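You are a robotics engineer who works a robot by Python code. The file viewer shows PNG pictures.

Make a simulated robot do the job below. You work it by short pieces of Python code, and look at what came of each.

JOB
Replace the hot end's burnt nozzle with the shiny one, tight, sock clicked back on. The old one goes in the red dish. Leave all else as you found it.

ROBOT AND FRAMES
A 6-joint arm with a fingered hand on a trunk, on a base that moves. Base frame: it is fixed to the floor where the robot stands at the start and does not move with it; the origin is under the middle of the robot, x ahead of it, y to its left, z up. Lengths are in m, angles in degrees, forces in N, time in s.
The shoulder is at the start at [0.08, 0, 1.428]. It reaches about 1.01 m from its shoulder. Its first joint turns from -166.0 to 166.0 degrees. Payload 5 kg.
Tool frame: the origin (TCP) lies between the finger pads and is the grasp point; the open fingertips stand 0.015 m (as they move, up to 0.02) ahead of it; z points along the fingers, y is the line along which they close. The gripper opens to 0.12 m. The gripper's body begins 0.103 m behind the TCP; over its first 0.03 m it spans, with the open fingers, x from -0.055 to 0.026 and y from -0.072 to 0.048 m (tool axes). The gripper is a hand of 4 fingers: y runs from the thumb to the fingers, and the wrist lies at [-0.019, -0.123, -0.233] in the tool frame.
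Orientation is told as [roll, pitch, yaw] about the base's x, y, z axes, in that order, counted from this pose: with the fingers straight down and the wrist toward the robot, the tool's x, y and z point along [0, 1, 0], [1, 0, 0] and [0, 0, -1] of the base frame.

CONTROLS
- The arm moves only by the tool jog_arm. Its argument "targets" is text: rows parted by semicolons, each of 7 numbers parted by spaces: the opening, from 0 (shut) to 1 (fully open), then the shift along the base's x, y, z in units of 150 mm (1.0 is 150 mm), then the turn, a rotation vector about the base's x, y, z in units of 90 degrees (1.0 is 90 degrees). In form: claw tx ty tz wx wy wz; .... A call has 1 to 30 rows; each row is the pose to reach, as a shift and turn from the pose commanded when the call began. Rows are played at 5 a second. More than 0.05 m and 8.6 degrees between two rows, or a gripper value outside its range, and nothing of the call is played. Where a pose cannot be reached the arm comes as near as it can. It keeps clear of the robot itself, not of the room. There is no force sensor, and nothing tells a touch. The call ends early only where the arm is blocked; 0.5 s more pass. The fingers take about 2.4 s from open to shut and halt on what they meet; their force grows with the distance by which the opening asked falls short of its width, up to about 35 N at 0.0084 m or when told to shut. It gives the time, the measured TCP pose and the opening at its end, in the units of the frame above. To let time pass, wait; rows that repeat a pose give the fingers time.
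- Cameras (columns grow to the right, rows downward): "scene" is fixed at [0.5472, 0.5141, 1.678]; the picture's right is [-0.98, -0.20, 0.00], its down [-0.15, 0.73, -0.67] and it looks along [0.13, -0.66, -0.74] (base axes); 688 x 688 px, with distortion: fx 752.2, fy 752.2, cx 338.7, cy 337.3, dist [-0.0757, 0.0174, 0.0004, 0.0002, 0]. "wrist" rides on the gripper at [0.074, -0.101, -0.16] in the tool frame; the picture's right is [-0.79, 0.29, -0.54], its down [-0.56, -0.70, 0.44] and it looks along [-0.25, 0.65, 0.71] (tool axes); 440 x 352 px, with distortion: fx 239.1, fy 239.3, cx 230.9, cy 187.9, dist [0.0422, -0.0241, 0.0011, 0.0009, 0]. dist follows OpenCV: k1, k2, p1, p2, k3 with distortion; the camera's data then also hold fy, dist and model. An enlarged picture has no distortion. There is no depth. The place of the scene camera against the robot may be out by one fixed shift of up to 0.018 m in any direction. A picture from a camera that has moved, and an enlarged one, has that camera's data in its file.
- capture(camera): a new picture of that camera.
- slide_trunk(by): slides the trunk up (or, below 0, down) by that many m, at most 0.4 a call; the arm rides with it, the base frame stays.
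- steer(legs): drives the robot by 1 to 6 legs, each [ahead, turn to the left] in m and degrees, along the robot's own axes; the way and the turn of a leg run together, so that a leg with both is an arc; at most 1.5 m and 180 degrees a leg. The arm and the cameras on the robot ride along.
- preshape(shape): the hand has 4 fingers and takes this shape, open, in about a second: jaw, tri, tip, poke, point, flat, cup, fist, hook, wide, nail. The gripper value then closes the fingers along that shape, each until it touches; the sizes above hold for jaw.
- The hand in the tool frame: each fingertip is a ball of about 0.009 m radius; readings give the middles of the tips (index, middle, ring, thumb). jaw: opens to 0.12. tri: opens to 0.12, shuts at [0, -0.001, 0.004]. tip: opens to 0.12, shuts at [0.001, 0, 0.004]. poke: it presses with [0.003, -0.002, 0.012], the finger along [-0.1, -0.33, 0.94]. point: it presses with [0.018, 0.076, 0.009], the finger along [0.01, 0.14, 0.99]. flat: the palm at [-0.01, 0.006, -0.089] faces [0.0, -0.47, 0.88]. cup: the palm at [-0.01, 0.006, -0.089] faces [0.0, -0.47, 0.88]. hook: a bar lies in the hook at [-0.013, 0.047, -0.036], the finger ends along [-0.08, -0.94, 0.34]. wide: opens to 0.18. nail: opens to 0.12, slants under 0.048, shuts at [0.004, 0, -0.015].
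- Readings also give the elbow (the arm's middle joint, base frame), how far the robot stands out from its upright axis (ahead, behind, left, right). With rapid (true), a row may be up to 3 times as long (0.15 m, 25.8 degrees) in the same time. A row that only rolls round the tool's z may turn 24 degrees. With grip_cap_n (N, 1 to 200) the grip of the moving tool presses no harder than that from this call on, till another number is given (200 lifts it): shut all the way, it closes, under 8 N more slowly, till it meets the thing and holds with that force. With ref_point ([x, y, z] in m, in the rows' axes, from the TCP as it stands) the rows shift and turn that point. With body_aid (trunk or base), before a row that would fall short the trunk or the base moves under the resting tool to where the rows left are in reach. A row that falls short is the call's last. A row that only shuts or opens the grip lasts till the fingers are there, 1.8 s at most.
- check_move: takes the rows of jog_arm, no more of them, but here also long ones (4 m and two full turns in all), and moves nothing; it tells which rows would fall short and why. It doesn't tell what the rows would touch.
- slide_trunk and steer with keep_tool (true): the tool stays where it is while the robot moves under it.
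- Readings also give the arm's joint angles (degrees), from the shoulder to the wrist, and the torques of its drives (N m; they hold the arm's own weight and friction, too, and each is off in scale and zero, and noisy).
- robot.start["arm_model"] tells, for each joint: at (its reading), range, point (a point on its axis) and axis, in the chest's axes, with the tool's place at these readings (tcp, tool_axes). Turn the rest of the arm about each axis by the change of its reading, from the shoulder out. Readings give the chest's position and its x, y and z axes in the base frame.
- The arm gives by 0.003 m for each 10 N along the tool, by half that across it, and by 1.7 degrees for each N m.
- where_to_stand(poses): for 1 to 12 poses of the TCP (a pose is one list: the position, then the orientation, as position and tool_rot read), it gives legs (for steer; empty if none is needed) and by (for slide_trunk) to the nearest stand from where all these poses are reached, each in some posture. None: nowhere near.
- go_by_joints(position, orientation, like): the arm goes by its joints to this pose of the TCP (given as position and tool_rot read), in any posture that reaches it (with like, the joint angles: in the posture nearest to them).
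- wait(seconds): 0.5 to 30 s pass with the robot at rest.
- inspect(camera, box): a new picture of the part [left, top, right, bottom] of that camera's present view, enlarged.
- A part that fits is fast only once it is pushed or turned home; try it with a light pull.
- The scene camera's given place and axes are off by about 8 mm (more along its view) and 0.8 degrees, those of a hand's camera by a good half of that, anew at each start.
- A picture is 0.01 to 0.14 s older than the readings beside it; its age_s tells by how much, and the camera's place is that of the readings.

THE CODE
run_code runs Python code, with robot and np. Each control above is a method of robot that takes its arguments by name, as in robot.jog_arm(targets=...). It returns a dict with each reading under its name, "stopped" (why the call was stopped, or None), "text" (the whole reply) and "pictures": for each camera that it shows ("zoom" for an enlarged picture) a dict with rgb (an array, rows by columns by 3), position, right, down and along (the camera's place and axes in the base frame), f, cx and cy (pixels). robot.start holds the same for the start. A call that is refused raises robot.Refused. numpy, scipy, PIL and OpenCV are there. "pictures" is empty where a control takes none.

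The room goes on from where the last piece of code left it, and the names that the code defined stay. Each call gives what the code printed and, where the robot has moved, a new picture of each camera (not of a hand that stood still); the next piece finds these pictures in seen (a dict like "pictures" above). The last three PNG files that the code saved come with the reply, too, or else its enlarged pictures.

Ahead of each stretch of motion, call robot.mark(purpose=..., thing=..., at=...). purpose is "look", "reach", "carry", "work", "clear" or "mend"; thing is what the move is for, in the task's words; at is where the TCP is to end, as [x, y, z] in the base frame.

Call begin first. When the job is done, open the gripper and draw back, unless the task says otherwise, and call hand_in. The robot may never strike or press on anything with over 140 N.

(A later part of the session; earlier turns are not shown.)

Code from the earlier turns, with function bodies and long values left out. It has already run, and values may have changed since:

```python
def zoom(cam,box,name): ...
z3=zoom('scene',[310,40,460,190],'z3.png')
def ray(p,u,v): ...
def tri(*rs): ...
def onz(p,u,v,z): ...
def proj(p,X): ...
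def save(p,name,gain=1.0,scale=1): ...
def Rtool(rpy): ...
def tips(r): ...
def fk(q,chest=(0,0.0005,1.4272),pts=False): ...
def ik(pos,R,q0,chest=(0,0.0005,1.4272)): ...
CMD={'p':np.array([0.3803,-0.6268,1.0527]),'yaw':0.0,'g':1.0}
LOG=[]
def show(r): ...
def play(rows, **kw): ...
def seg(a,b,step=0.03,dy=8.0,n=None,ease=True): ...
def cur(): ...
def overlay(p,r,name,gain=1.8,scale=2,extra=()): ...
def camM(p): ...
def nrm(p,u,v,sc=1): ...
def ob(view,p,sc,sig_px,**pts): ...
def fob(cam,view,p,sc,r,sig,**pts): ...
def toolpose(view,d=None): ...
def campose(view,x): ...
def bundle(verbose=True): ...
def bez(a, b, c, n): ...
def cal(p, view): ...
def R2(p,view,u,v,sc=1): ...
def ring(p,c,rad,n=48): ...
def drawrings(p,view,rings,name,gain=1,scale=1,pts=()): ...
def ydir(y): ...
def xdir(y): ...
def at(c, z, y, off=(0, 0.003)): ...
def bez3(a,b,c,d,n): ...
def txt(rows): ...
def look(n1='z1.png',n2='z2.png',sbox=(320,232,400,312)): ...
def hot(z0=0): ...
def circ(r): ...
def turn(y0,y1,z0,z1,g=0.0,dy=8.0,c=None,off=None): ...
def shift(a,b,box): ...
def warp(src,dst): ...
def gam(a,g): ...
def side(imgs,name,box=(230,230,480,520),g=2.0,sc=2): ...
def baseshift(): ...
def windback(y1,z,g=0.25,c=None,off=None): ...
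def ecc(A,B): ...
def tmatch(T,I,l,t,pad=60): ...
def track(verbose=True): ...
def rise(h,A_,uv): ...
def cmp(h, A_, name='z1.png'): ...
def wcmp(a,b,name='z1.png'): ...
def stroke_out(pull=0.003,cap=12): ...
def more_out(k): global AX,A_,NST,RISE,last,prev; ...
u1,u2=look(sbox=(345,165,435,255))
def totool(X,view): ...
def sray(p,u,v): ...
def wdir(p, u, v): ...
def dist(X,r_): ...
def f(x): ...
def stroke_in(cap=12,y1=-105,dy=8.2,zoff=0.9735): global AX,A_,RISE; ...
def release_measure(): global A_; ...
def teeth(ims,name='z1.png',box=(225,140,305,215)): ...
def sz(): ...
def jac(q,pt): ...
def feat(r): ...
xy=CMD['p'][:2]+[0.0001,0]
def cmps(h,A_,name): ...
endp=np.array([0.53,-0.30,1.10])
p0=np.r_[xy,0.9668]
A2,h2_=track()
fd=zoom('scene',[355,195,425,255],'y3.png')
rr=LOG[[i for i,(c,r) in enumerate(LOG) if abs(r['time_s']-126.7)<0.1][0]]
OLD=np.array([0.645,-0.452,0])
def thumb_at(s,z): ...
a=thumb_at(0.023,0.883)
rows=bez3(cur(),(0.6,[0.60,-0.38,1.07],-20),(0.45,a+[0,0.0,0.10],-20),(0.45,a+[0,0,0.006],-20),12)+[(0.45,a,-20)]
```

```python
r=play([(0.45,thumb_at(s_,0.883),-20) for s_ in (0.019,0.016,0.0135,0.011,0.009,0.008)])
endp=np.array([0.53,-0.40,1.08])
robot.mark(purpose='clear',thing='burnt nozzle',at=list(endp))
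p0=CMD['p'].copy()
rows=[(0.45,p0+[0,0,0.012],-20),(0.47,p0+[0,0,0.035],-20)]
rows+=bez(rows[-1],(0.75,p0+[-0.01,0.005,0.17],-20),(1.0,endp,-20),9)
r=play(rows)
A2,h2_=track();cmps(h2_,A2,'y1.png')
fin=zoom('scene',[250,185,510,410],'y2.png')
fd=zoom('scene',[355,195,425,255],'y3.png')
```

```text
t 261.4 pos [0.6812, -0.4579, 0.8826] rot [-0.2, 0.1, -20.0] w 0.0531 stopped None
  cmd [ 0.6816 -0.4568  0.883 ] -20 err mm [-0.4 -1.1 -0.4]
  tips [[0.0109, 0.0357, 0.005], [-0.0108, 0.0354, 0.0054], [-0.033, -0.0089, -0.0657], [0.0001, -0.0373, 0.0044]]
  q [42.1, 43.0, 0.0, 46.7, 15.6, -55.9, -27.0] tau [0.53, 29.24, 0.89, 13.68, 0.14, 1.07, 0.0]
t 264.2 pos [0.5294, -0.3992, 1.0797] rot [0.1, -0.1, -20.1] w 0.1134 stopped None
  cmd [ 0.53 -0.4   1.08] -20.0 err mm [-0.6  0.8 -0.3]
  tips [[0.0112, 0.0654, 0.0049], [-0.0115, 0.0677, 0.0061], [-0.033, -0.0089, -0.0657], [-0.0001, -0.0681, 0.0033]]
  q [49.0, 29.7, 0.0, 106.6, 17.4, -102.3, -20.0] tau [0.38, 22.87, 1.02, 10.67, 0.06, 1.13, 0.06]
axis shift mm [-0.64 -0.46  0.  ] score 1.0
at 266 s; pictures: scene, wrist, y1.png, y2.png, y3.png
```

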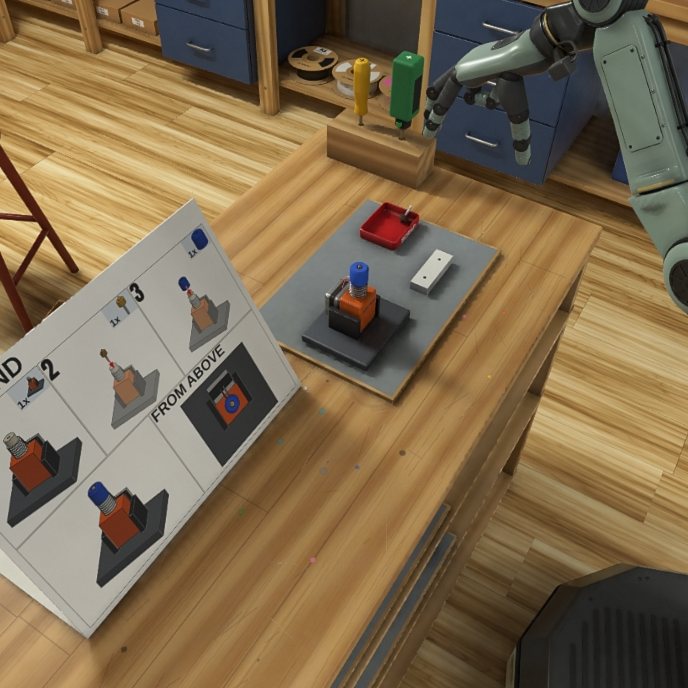

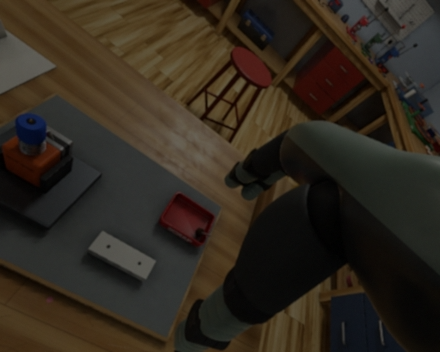

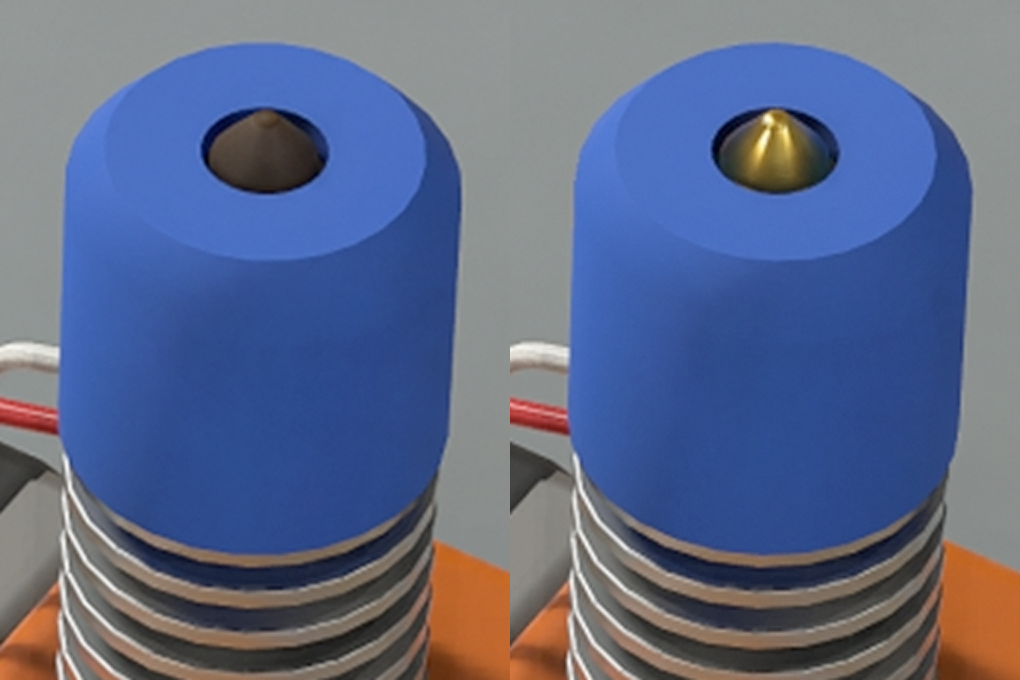

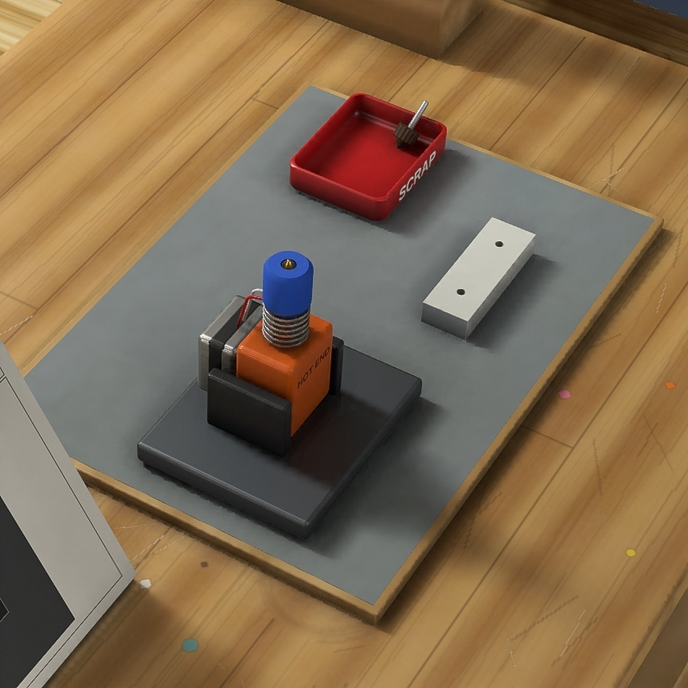

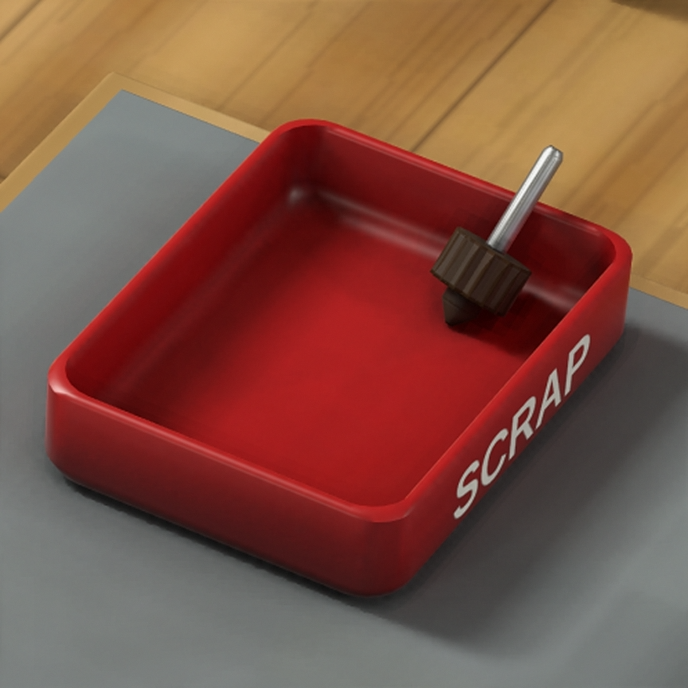

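```python
VZ=(CMD['p'].copy(),-20.0)
fw=zoom('wrist',[155,190,230,250],'y1.png');save(fw,'y1.png',2.2,2)
fs=zoom('scene',[385,198,425,238],'y2.png')
```

```text
at 269 s; pictures: y1.png, y2.png
```

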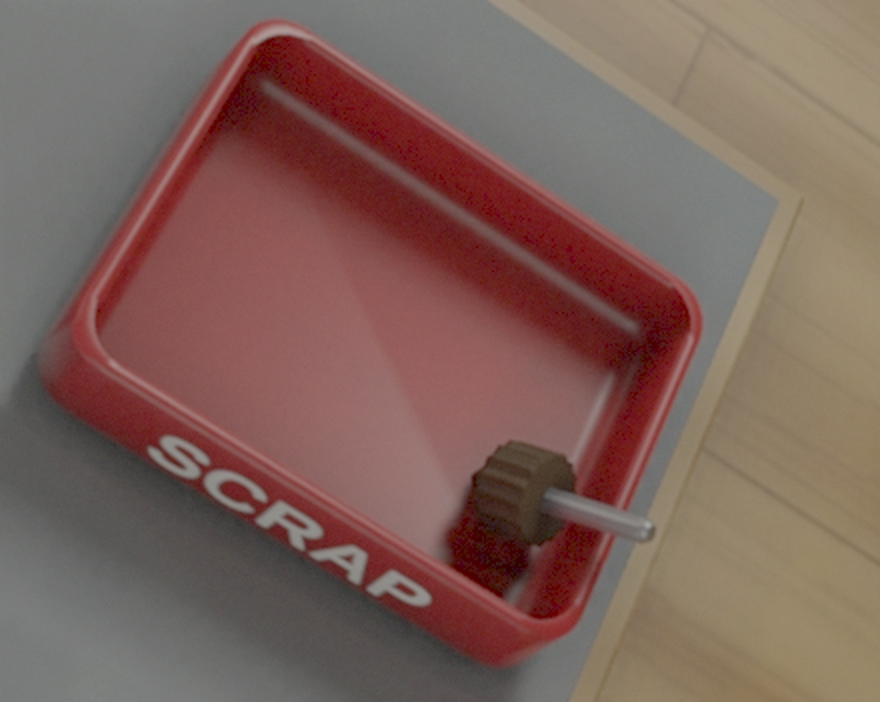

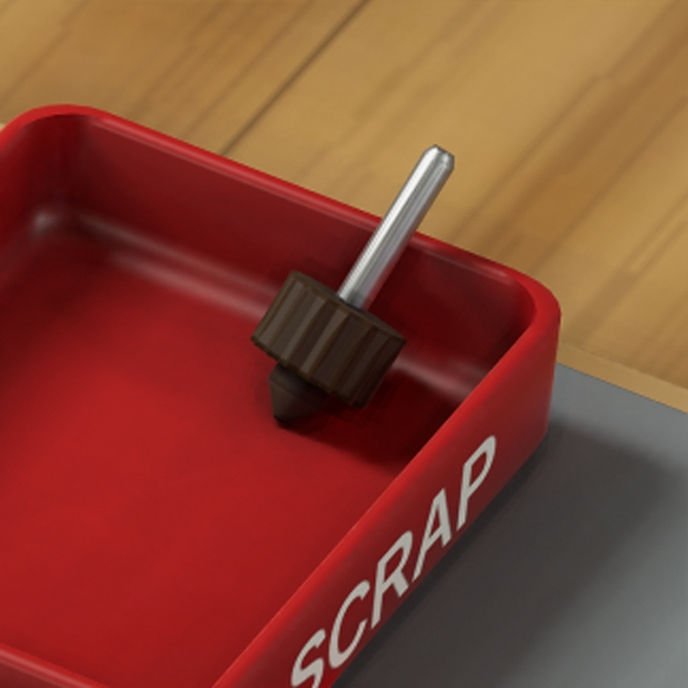

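```python
se,e=tri(R2(fs,'S',441,150),R2(fw,VZ,650,532,2));print('stem end',se,e)
sb,e=tri(R2(fs,'S',351,303),R2(fw,VZ,547,500,2));print('stem base',sb,e)
print('tip',onz(cal(fs,'S'),283,424,0.853))
u=-xdir(-21);cD=np.array([0.6477,-0.4543,0])
for n,X in (('end',se),('base',sb)): print(n,'along',round((X-cD)@u,4),'across',round((X-cD)@ydir(-21),4))
print('rim along',(onz(cal(fs,'S'),400,230,0.8715)-cD)@u)
r=robot.wait(seconds=2);print(r['time_s'])
fs2=zoom('scene',[385,198,425,238],'y2.png');print(tmatch(fs['rgb'][140:430,245:460],fs2['rgb'],245,140))
```

```text
stem end [ 0.6183 -0.4952  0.8794] [9.908661101407345e-05, 9.908661101403274e-05]
stem base [ 0.6259 -0.4843  0.8652] [0.00018422014279339245, 0.00018422014279338348]
tip [ 0.6314 -0.4765  0.853 ]
end along 0.0487 across -0.0128
base along 0.0358 across -0.0096
rim along 0.04281859654525904
272.5
(array([ 0.0001, -0.0057]), np.float32(0.9999664))
at 273 s; pictures: scene, wrist, y2.png
```

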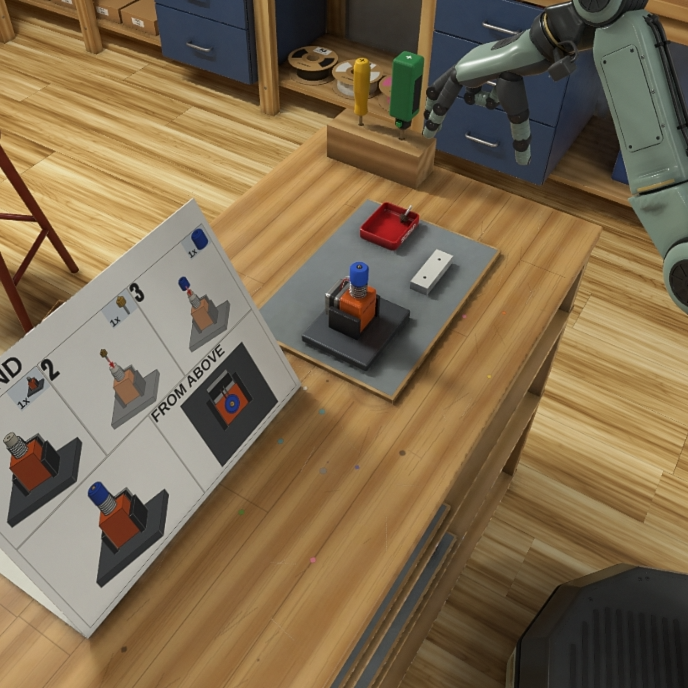

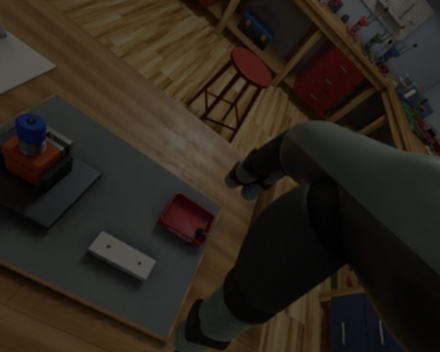

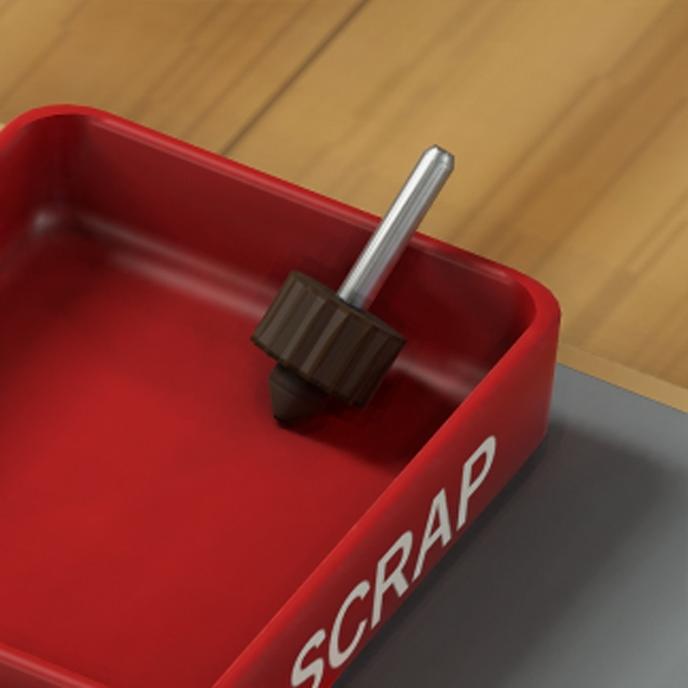

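```python
pS=cal(z3,'S')
print('block foot',onz(pS,80,537,0.8424),onz(pS,482,686,0.8424))
for zz in (0.89,0.9): print('top',onz(pS,80,396,zz),onz(pS,493,539,zz),'green',onz(pS,418,455,zz))
d=(se-sb)*[1,1,0];d/=np.linalg.norm(d);YW=-25
def th(s,z): return at(se+s*d,z,YW,(0,-0.037))
a=th(0.019,0.8872)
rows=bez3(cur(),(0.6,[0.57,-0.46,1.05],-22),(0.45,a+[0,0.0,0.09],YW),(0.45,a+[0,0,0.006],YW),10)+[(0.45,a,YW)]
print(a,robot.check_move(targets=txt(rows+[(0.45,th(-0.022,0.8872),YW)]))['text'])
print([ (tips({'position':a,'tool_rot':[0,0,YW],'fingertips':[[0.011,0.036,0.005],[-0.011,0.036,0.005],[-0.033,-0.009,-0.066],[0,-0.037,0.004]]}))])
```

```text
block foot [ 0.7981 -0.656   0.8424] [ 0.6189 -0.5899  0.8424]
top [ 0.8048 -0.687   0.89  ] [ 0.623  -0.6219  0.89  ] green [ 0.6606 -0.6743  0.89  ]
top [ 0.8015 -0.6714  0.9   ] [ 0.622  -0.6072  0.9   ] green [ 0.6591 -0.6588  0.9   ]
[ 0.6411 -0.5265  0.8872] every row is in reach
fingertips at the last pose, as now bent (base frame): [[0.73, -0.512, 0.883], [0.721, -0.532, 0.882], [0.642, -0.519, 0.952], [0.602, -0.464, 0.885]]
[array([[ 0.6784, -0.5317,  0.8822],
       [ 0.6691, -0.5516,  0.8822],
       [ 0.619 , -0.5526,  0.9532],
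       [ 0.6075, -0.5108,  0.8832]])]
at 275 s; pictures: scene, wrist
```

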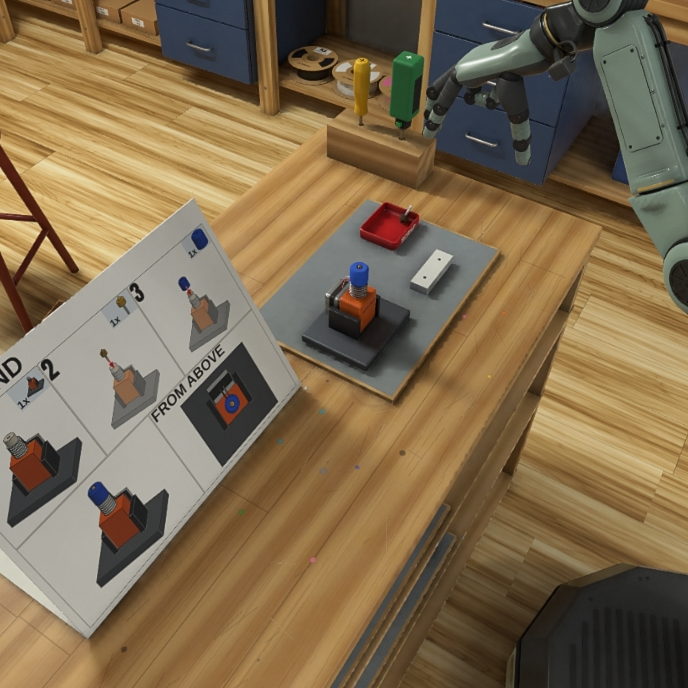

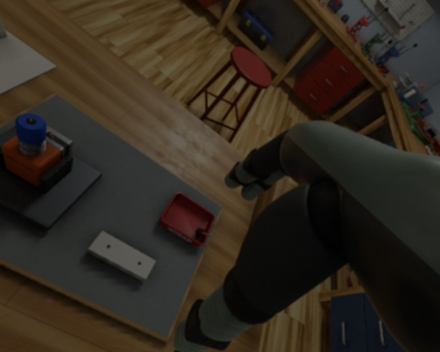

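```python
robot.mark(purpose='mend',thing='burnt nozzle',at=list(th(-0.022,0.8872)))
r=play(rows)
m6=zoom('scene',[365,175,445,255],'y1.png')
r=play([(0.45,th(s_,0.8872),YW) for s_ in np.linspace(0.014,-0.022,10)])
m7=zoom('scene',[355,180,435,260],'y2.png')
m8=zoom('wrist',[140,220,290,340],'y3.png');save(m8,'y3.png',2,2)
```

```text
t 277.5 pos [0.6396, -0.5266, 0.8858] rot [0.0, 0.4, -24.8] w 0.0529 stopped None
  cmd [ 0.6411 -0.5265  0.8872] -25 err mm [-1.5 -0.1 -1.4]
  tips [[0.0114, 0.0362, 0.0047], [-0.0125, 0.0358, 0.0052], [-0.0325, -0.0084, -0.0654], [0.0001, -0.0375, 0.004]]
  q [48.1, 47.3, 0.0, 39.3, 17.1, -53.4, -29.5] tau [-0.57, 29.09, 0.57, 13.76, 0.08, 1.07, 0.09]
t 279.9 pos [0.6639, -0.4931, 0.8877] rot [-0.1, 0.4, -24.8] w 0.0531 stopped None
  cmd [ 0.6644 -0.4927  0.8872] -25 err mm [-0.5 -0.4  0.5]
  tips [[0.0114, 0.0362, 0.0047], [-0.0125, 0.0358, 0.0052], [-0.0325, -0.0084, -0.0654], [0.0001, -0.0375, 0.004]]
  q [44.6, 44.7, 0.0, 44.2, 14.3, -54.7, -24.5] tau [0.41, 29.35, 1.25, 13.74, 0.12, 1.1, 0.06]
at 280 s; pictures: scene, wrist, y1.png, y2.png, y3.png
```

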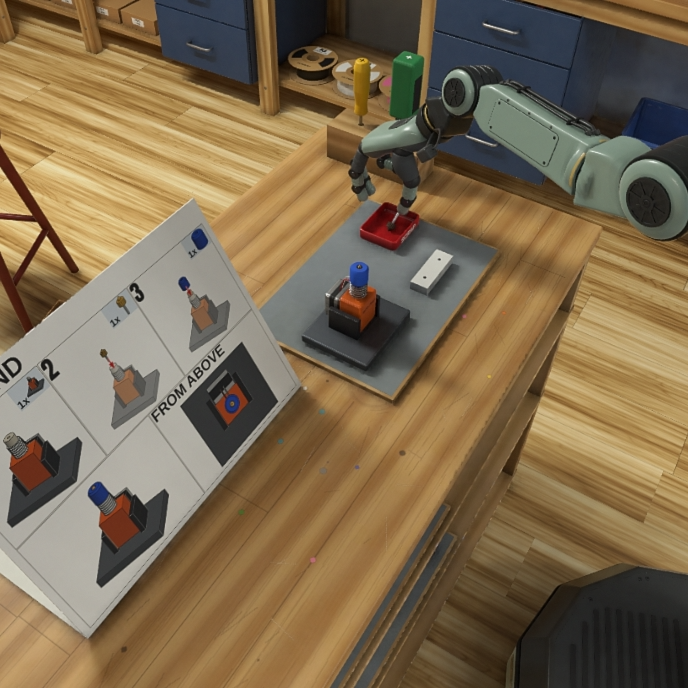

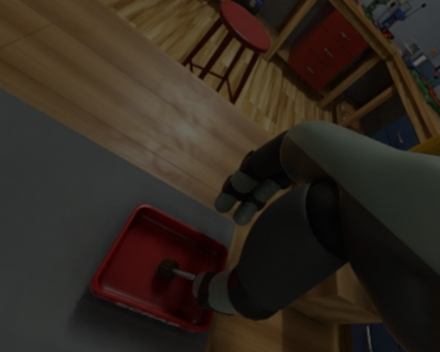

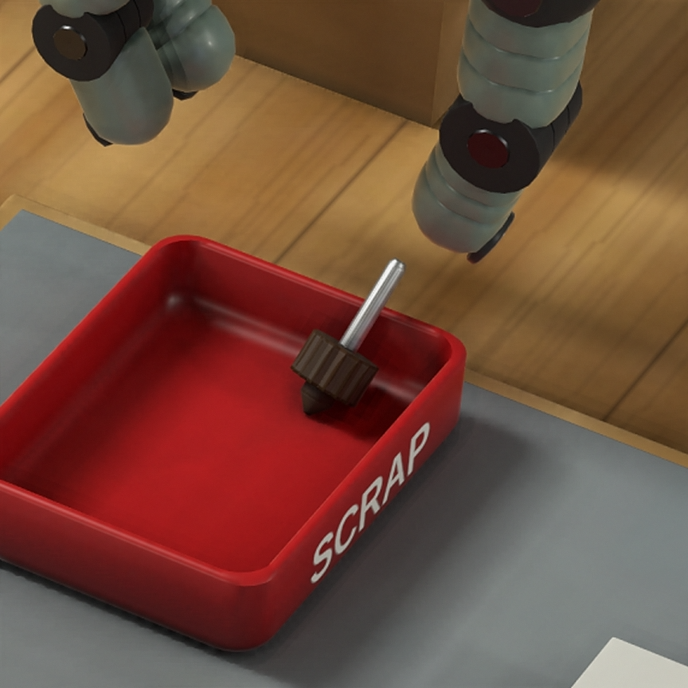

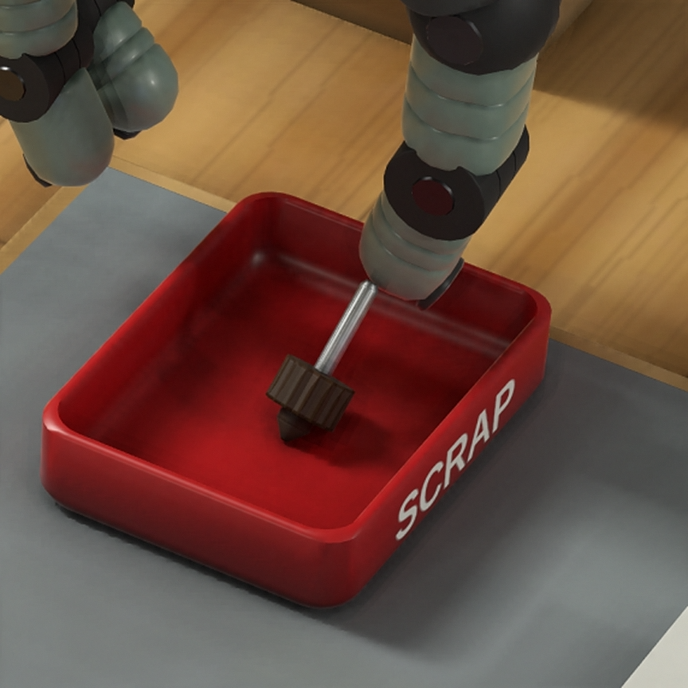

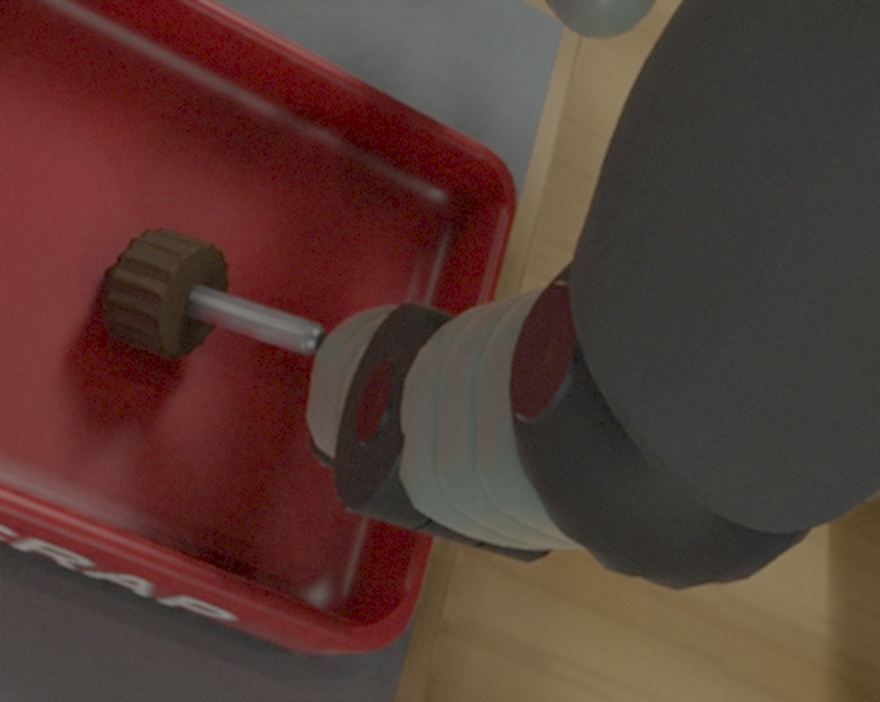

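```python
r=play([(0.45,th(s_,z_),YW) for s_,z_ in ((-0.024,0.8855),(-0.0255,0.8835),(-0.0265,0.8815),(-0.027,0.880))])
endp=np.array([0.53,-0.40,1.08])
robot.mark(purpose='clear',thing='burnt nozzle',at=list(endp))
p0=CMD['p'].copy()
rows=[(0.45,p0+[0,0,0.012],YW),(0.47,p0+[0,0,0.035],YW)]
rows+=bez(rows[-1],(0.75,p0+[-0.01,0.01,0.17],-22),(1.0,endp,-20),9)
r=play(rows)
A2,h2_=track();cmps(h2_,A2,'y1.png')
fin=zoom('scene',[250,185,510,410],'y2.png')
fd=zoom('scene',[355,195,425,255],'y3.png')
```

```text
t 280.9 pos [0.6667, -0.4889, 0.8787] rot [-0.1, 0.4, -24.8] w 0.0531 stopped None
  cmd [ 0.6672 -0.4886  0.88  ] -25 err mm [-0.5 -0.3 -1.3]
  tips [[0.0114, 0.0362, 0.0047], [-0.0125, 0.0358, 0.0052], [-0.0325, -0.0084, -0.0654], [0.0001, -0.0375, 0.004]]
  q [44.2, 44.9, 0.0, 42.5, 14.3, -53.2, -24.5] tau [1.12, 28.91, 0.09, 14.09, 0.26, 1.23, -0.06]
t 284.2 pos [0.5299, -0.3996, 1.0791] rot [0.0, -0.3, -20.1] w 0.1137 stopped None
  cmd [ 0.53 -0.4   1.08] -20.0 err mm [-0.1  0.4 -0.9]
  tips [[0.011, 0.0669, 0.0054], [-0.0116, 0.0692, 0.0047], [-0.0325, -0.0084, -0.0654], [-0.0014, -0.0705, 0.0021]]
  q [48.9, 29.6, 0.0, 106.8, 17.3, -102.2, -19.9] tau [0.51, 22.24, 1.42, 11.63, 0.13, 1.13, 0.0]
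axis shift mm [-0.64 -0.47 -0.  ] score 1.0
at 286 s; pictures: scene, wrist, y1.png, y2.png, y3.png
```

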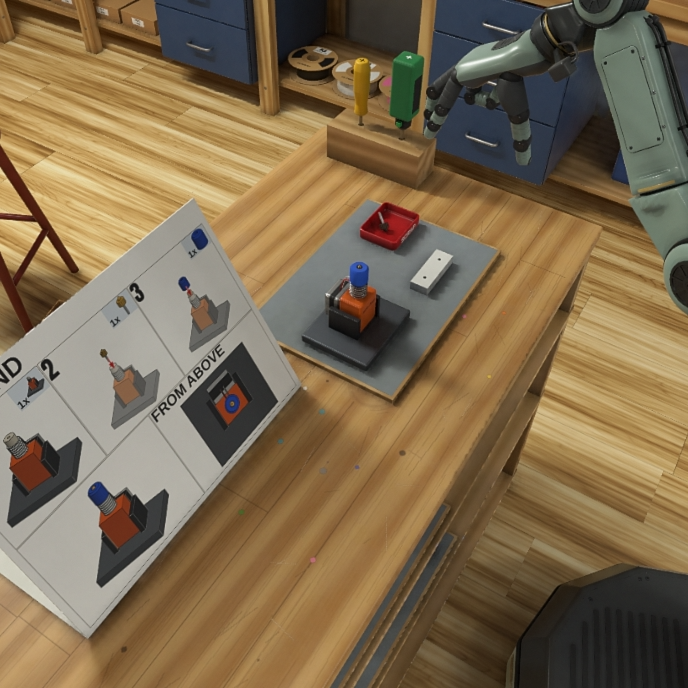

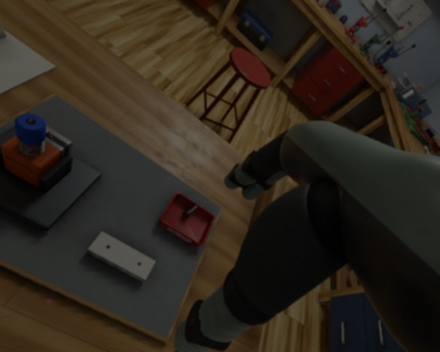

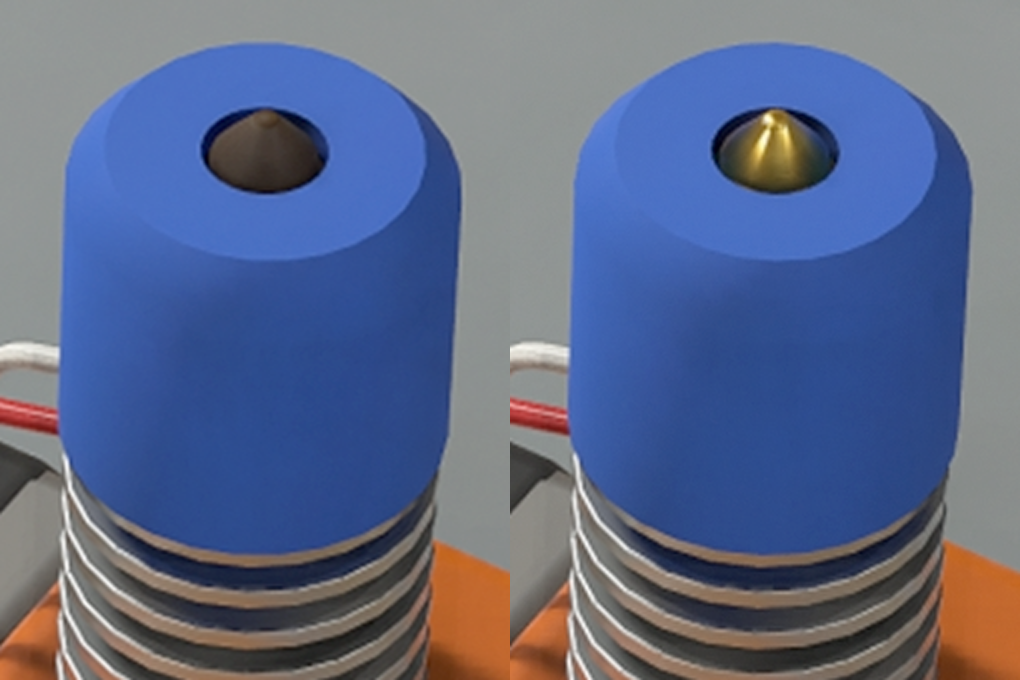

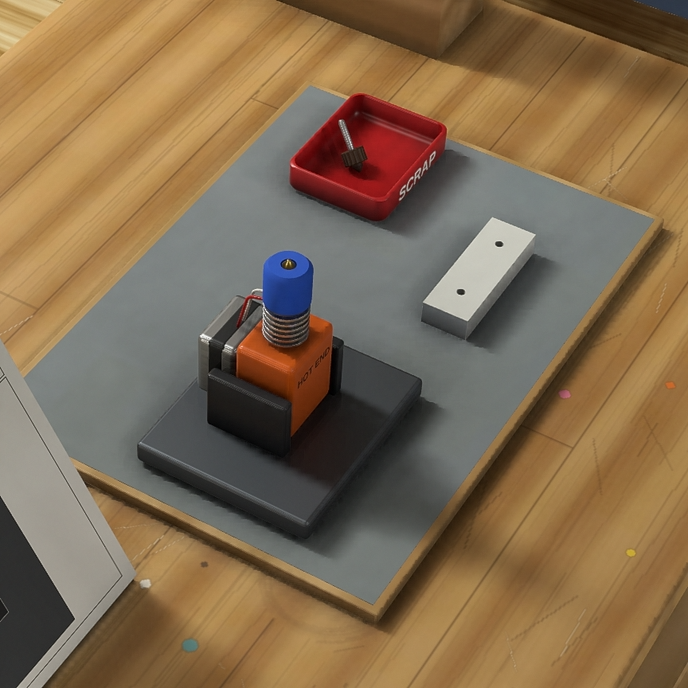

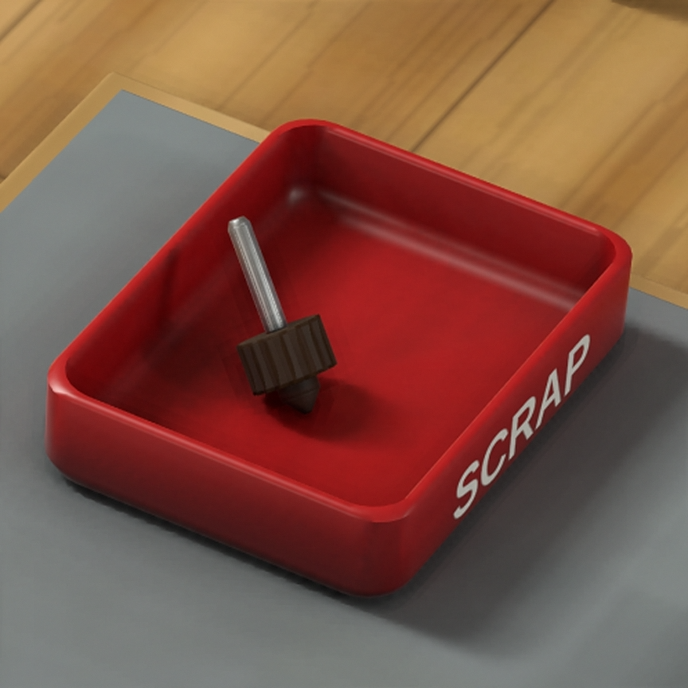

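```python
r=robot.wait(seconds=3)
fd2=zoom('scene',[355,195,425,255],'y3.png');print(tmatch(fd['rgb'][210:420,220:345],fd2['rgb'],220,210), r['width'])
```

```text
(array([ 0.0067, -0.0046]), np.float32(0.9997562)) 0.1137
at 291 s; pictures: scene, wrist, y3.png
```

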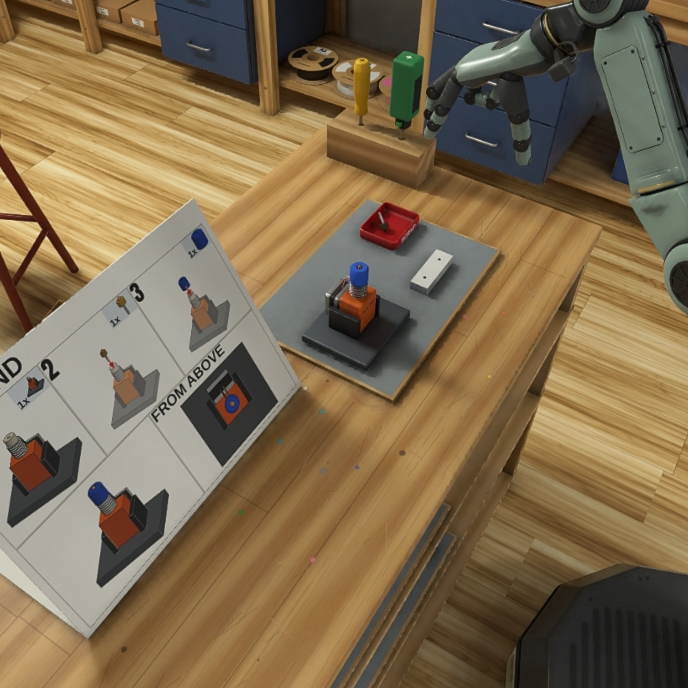

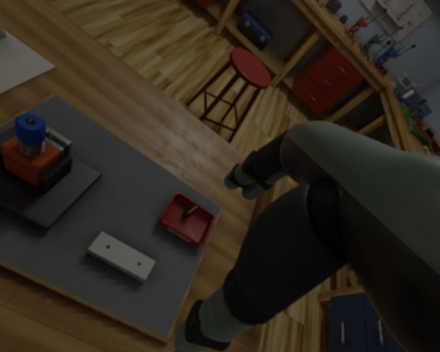

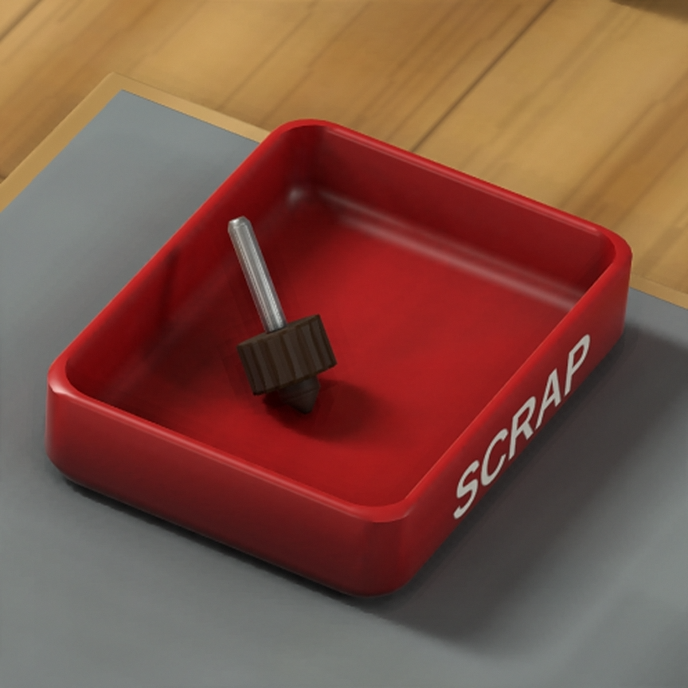

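Request:
hand_in()

```text
Handed in.
```

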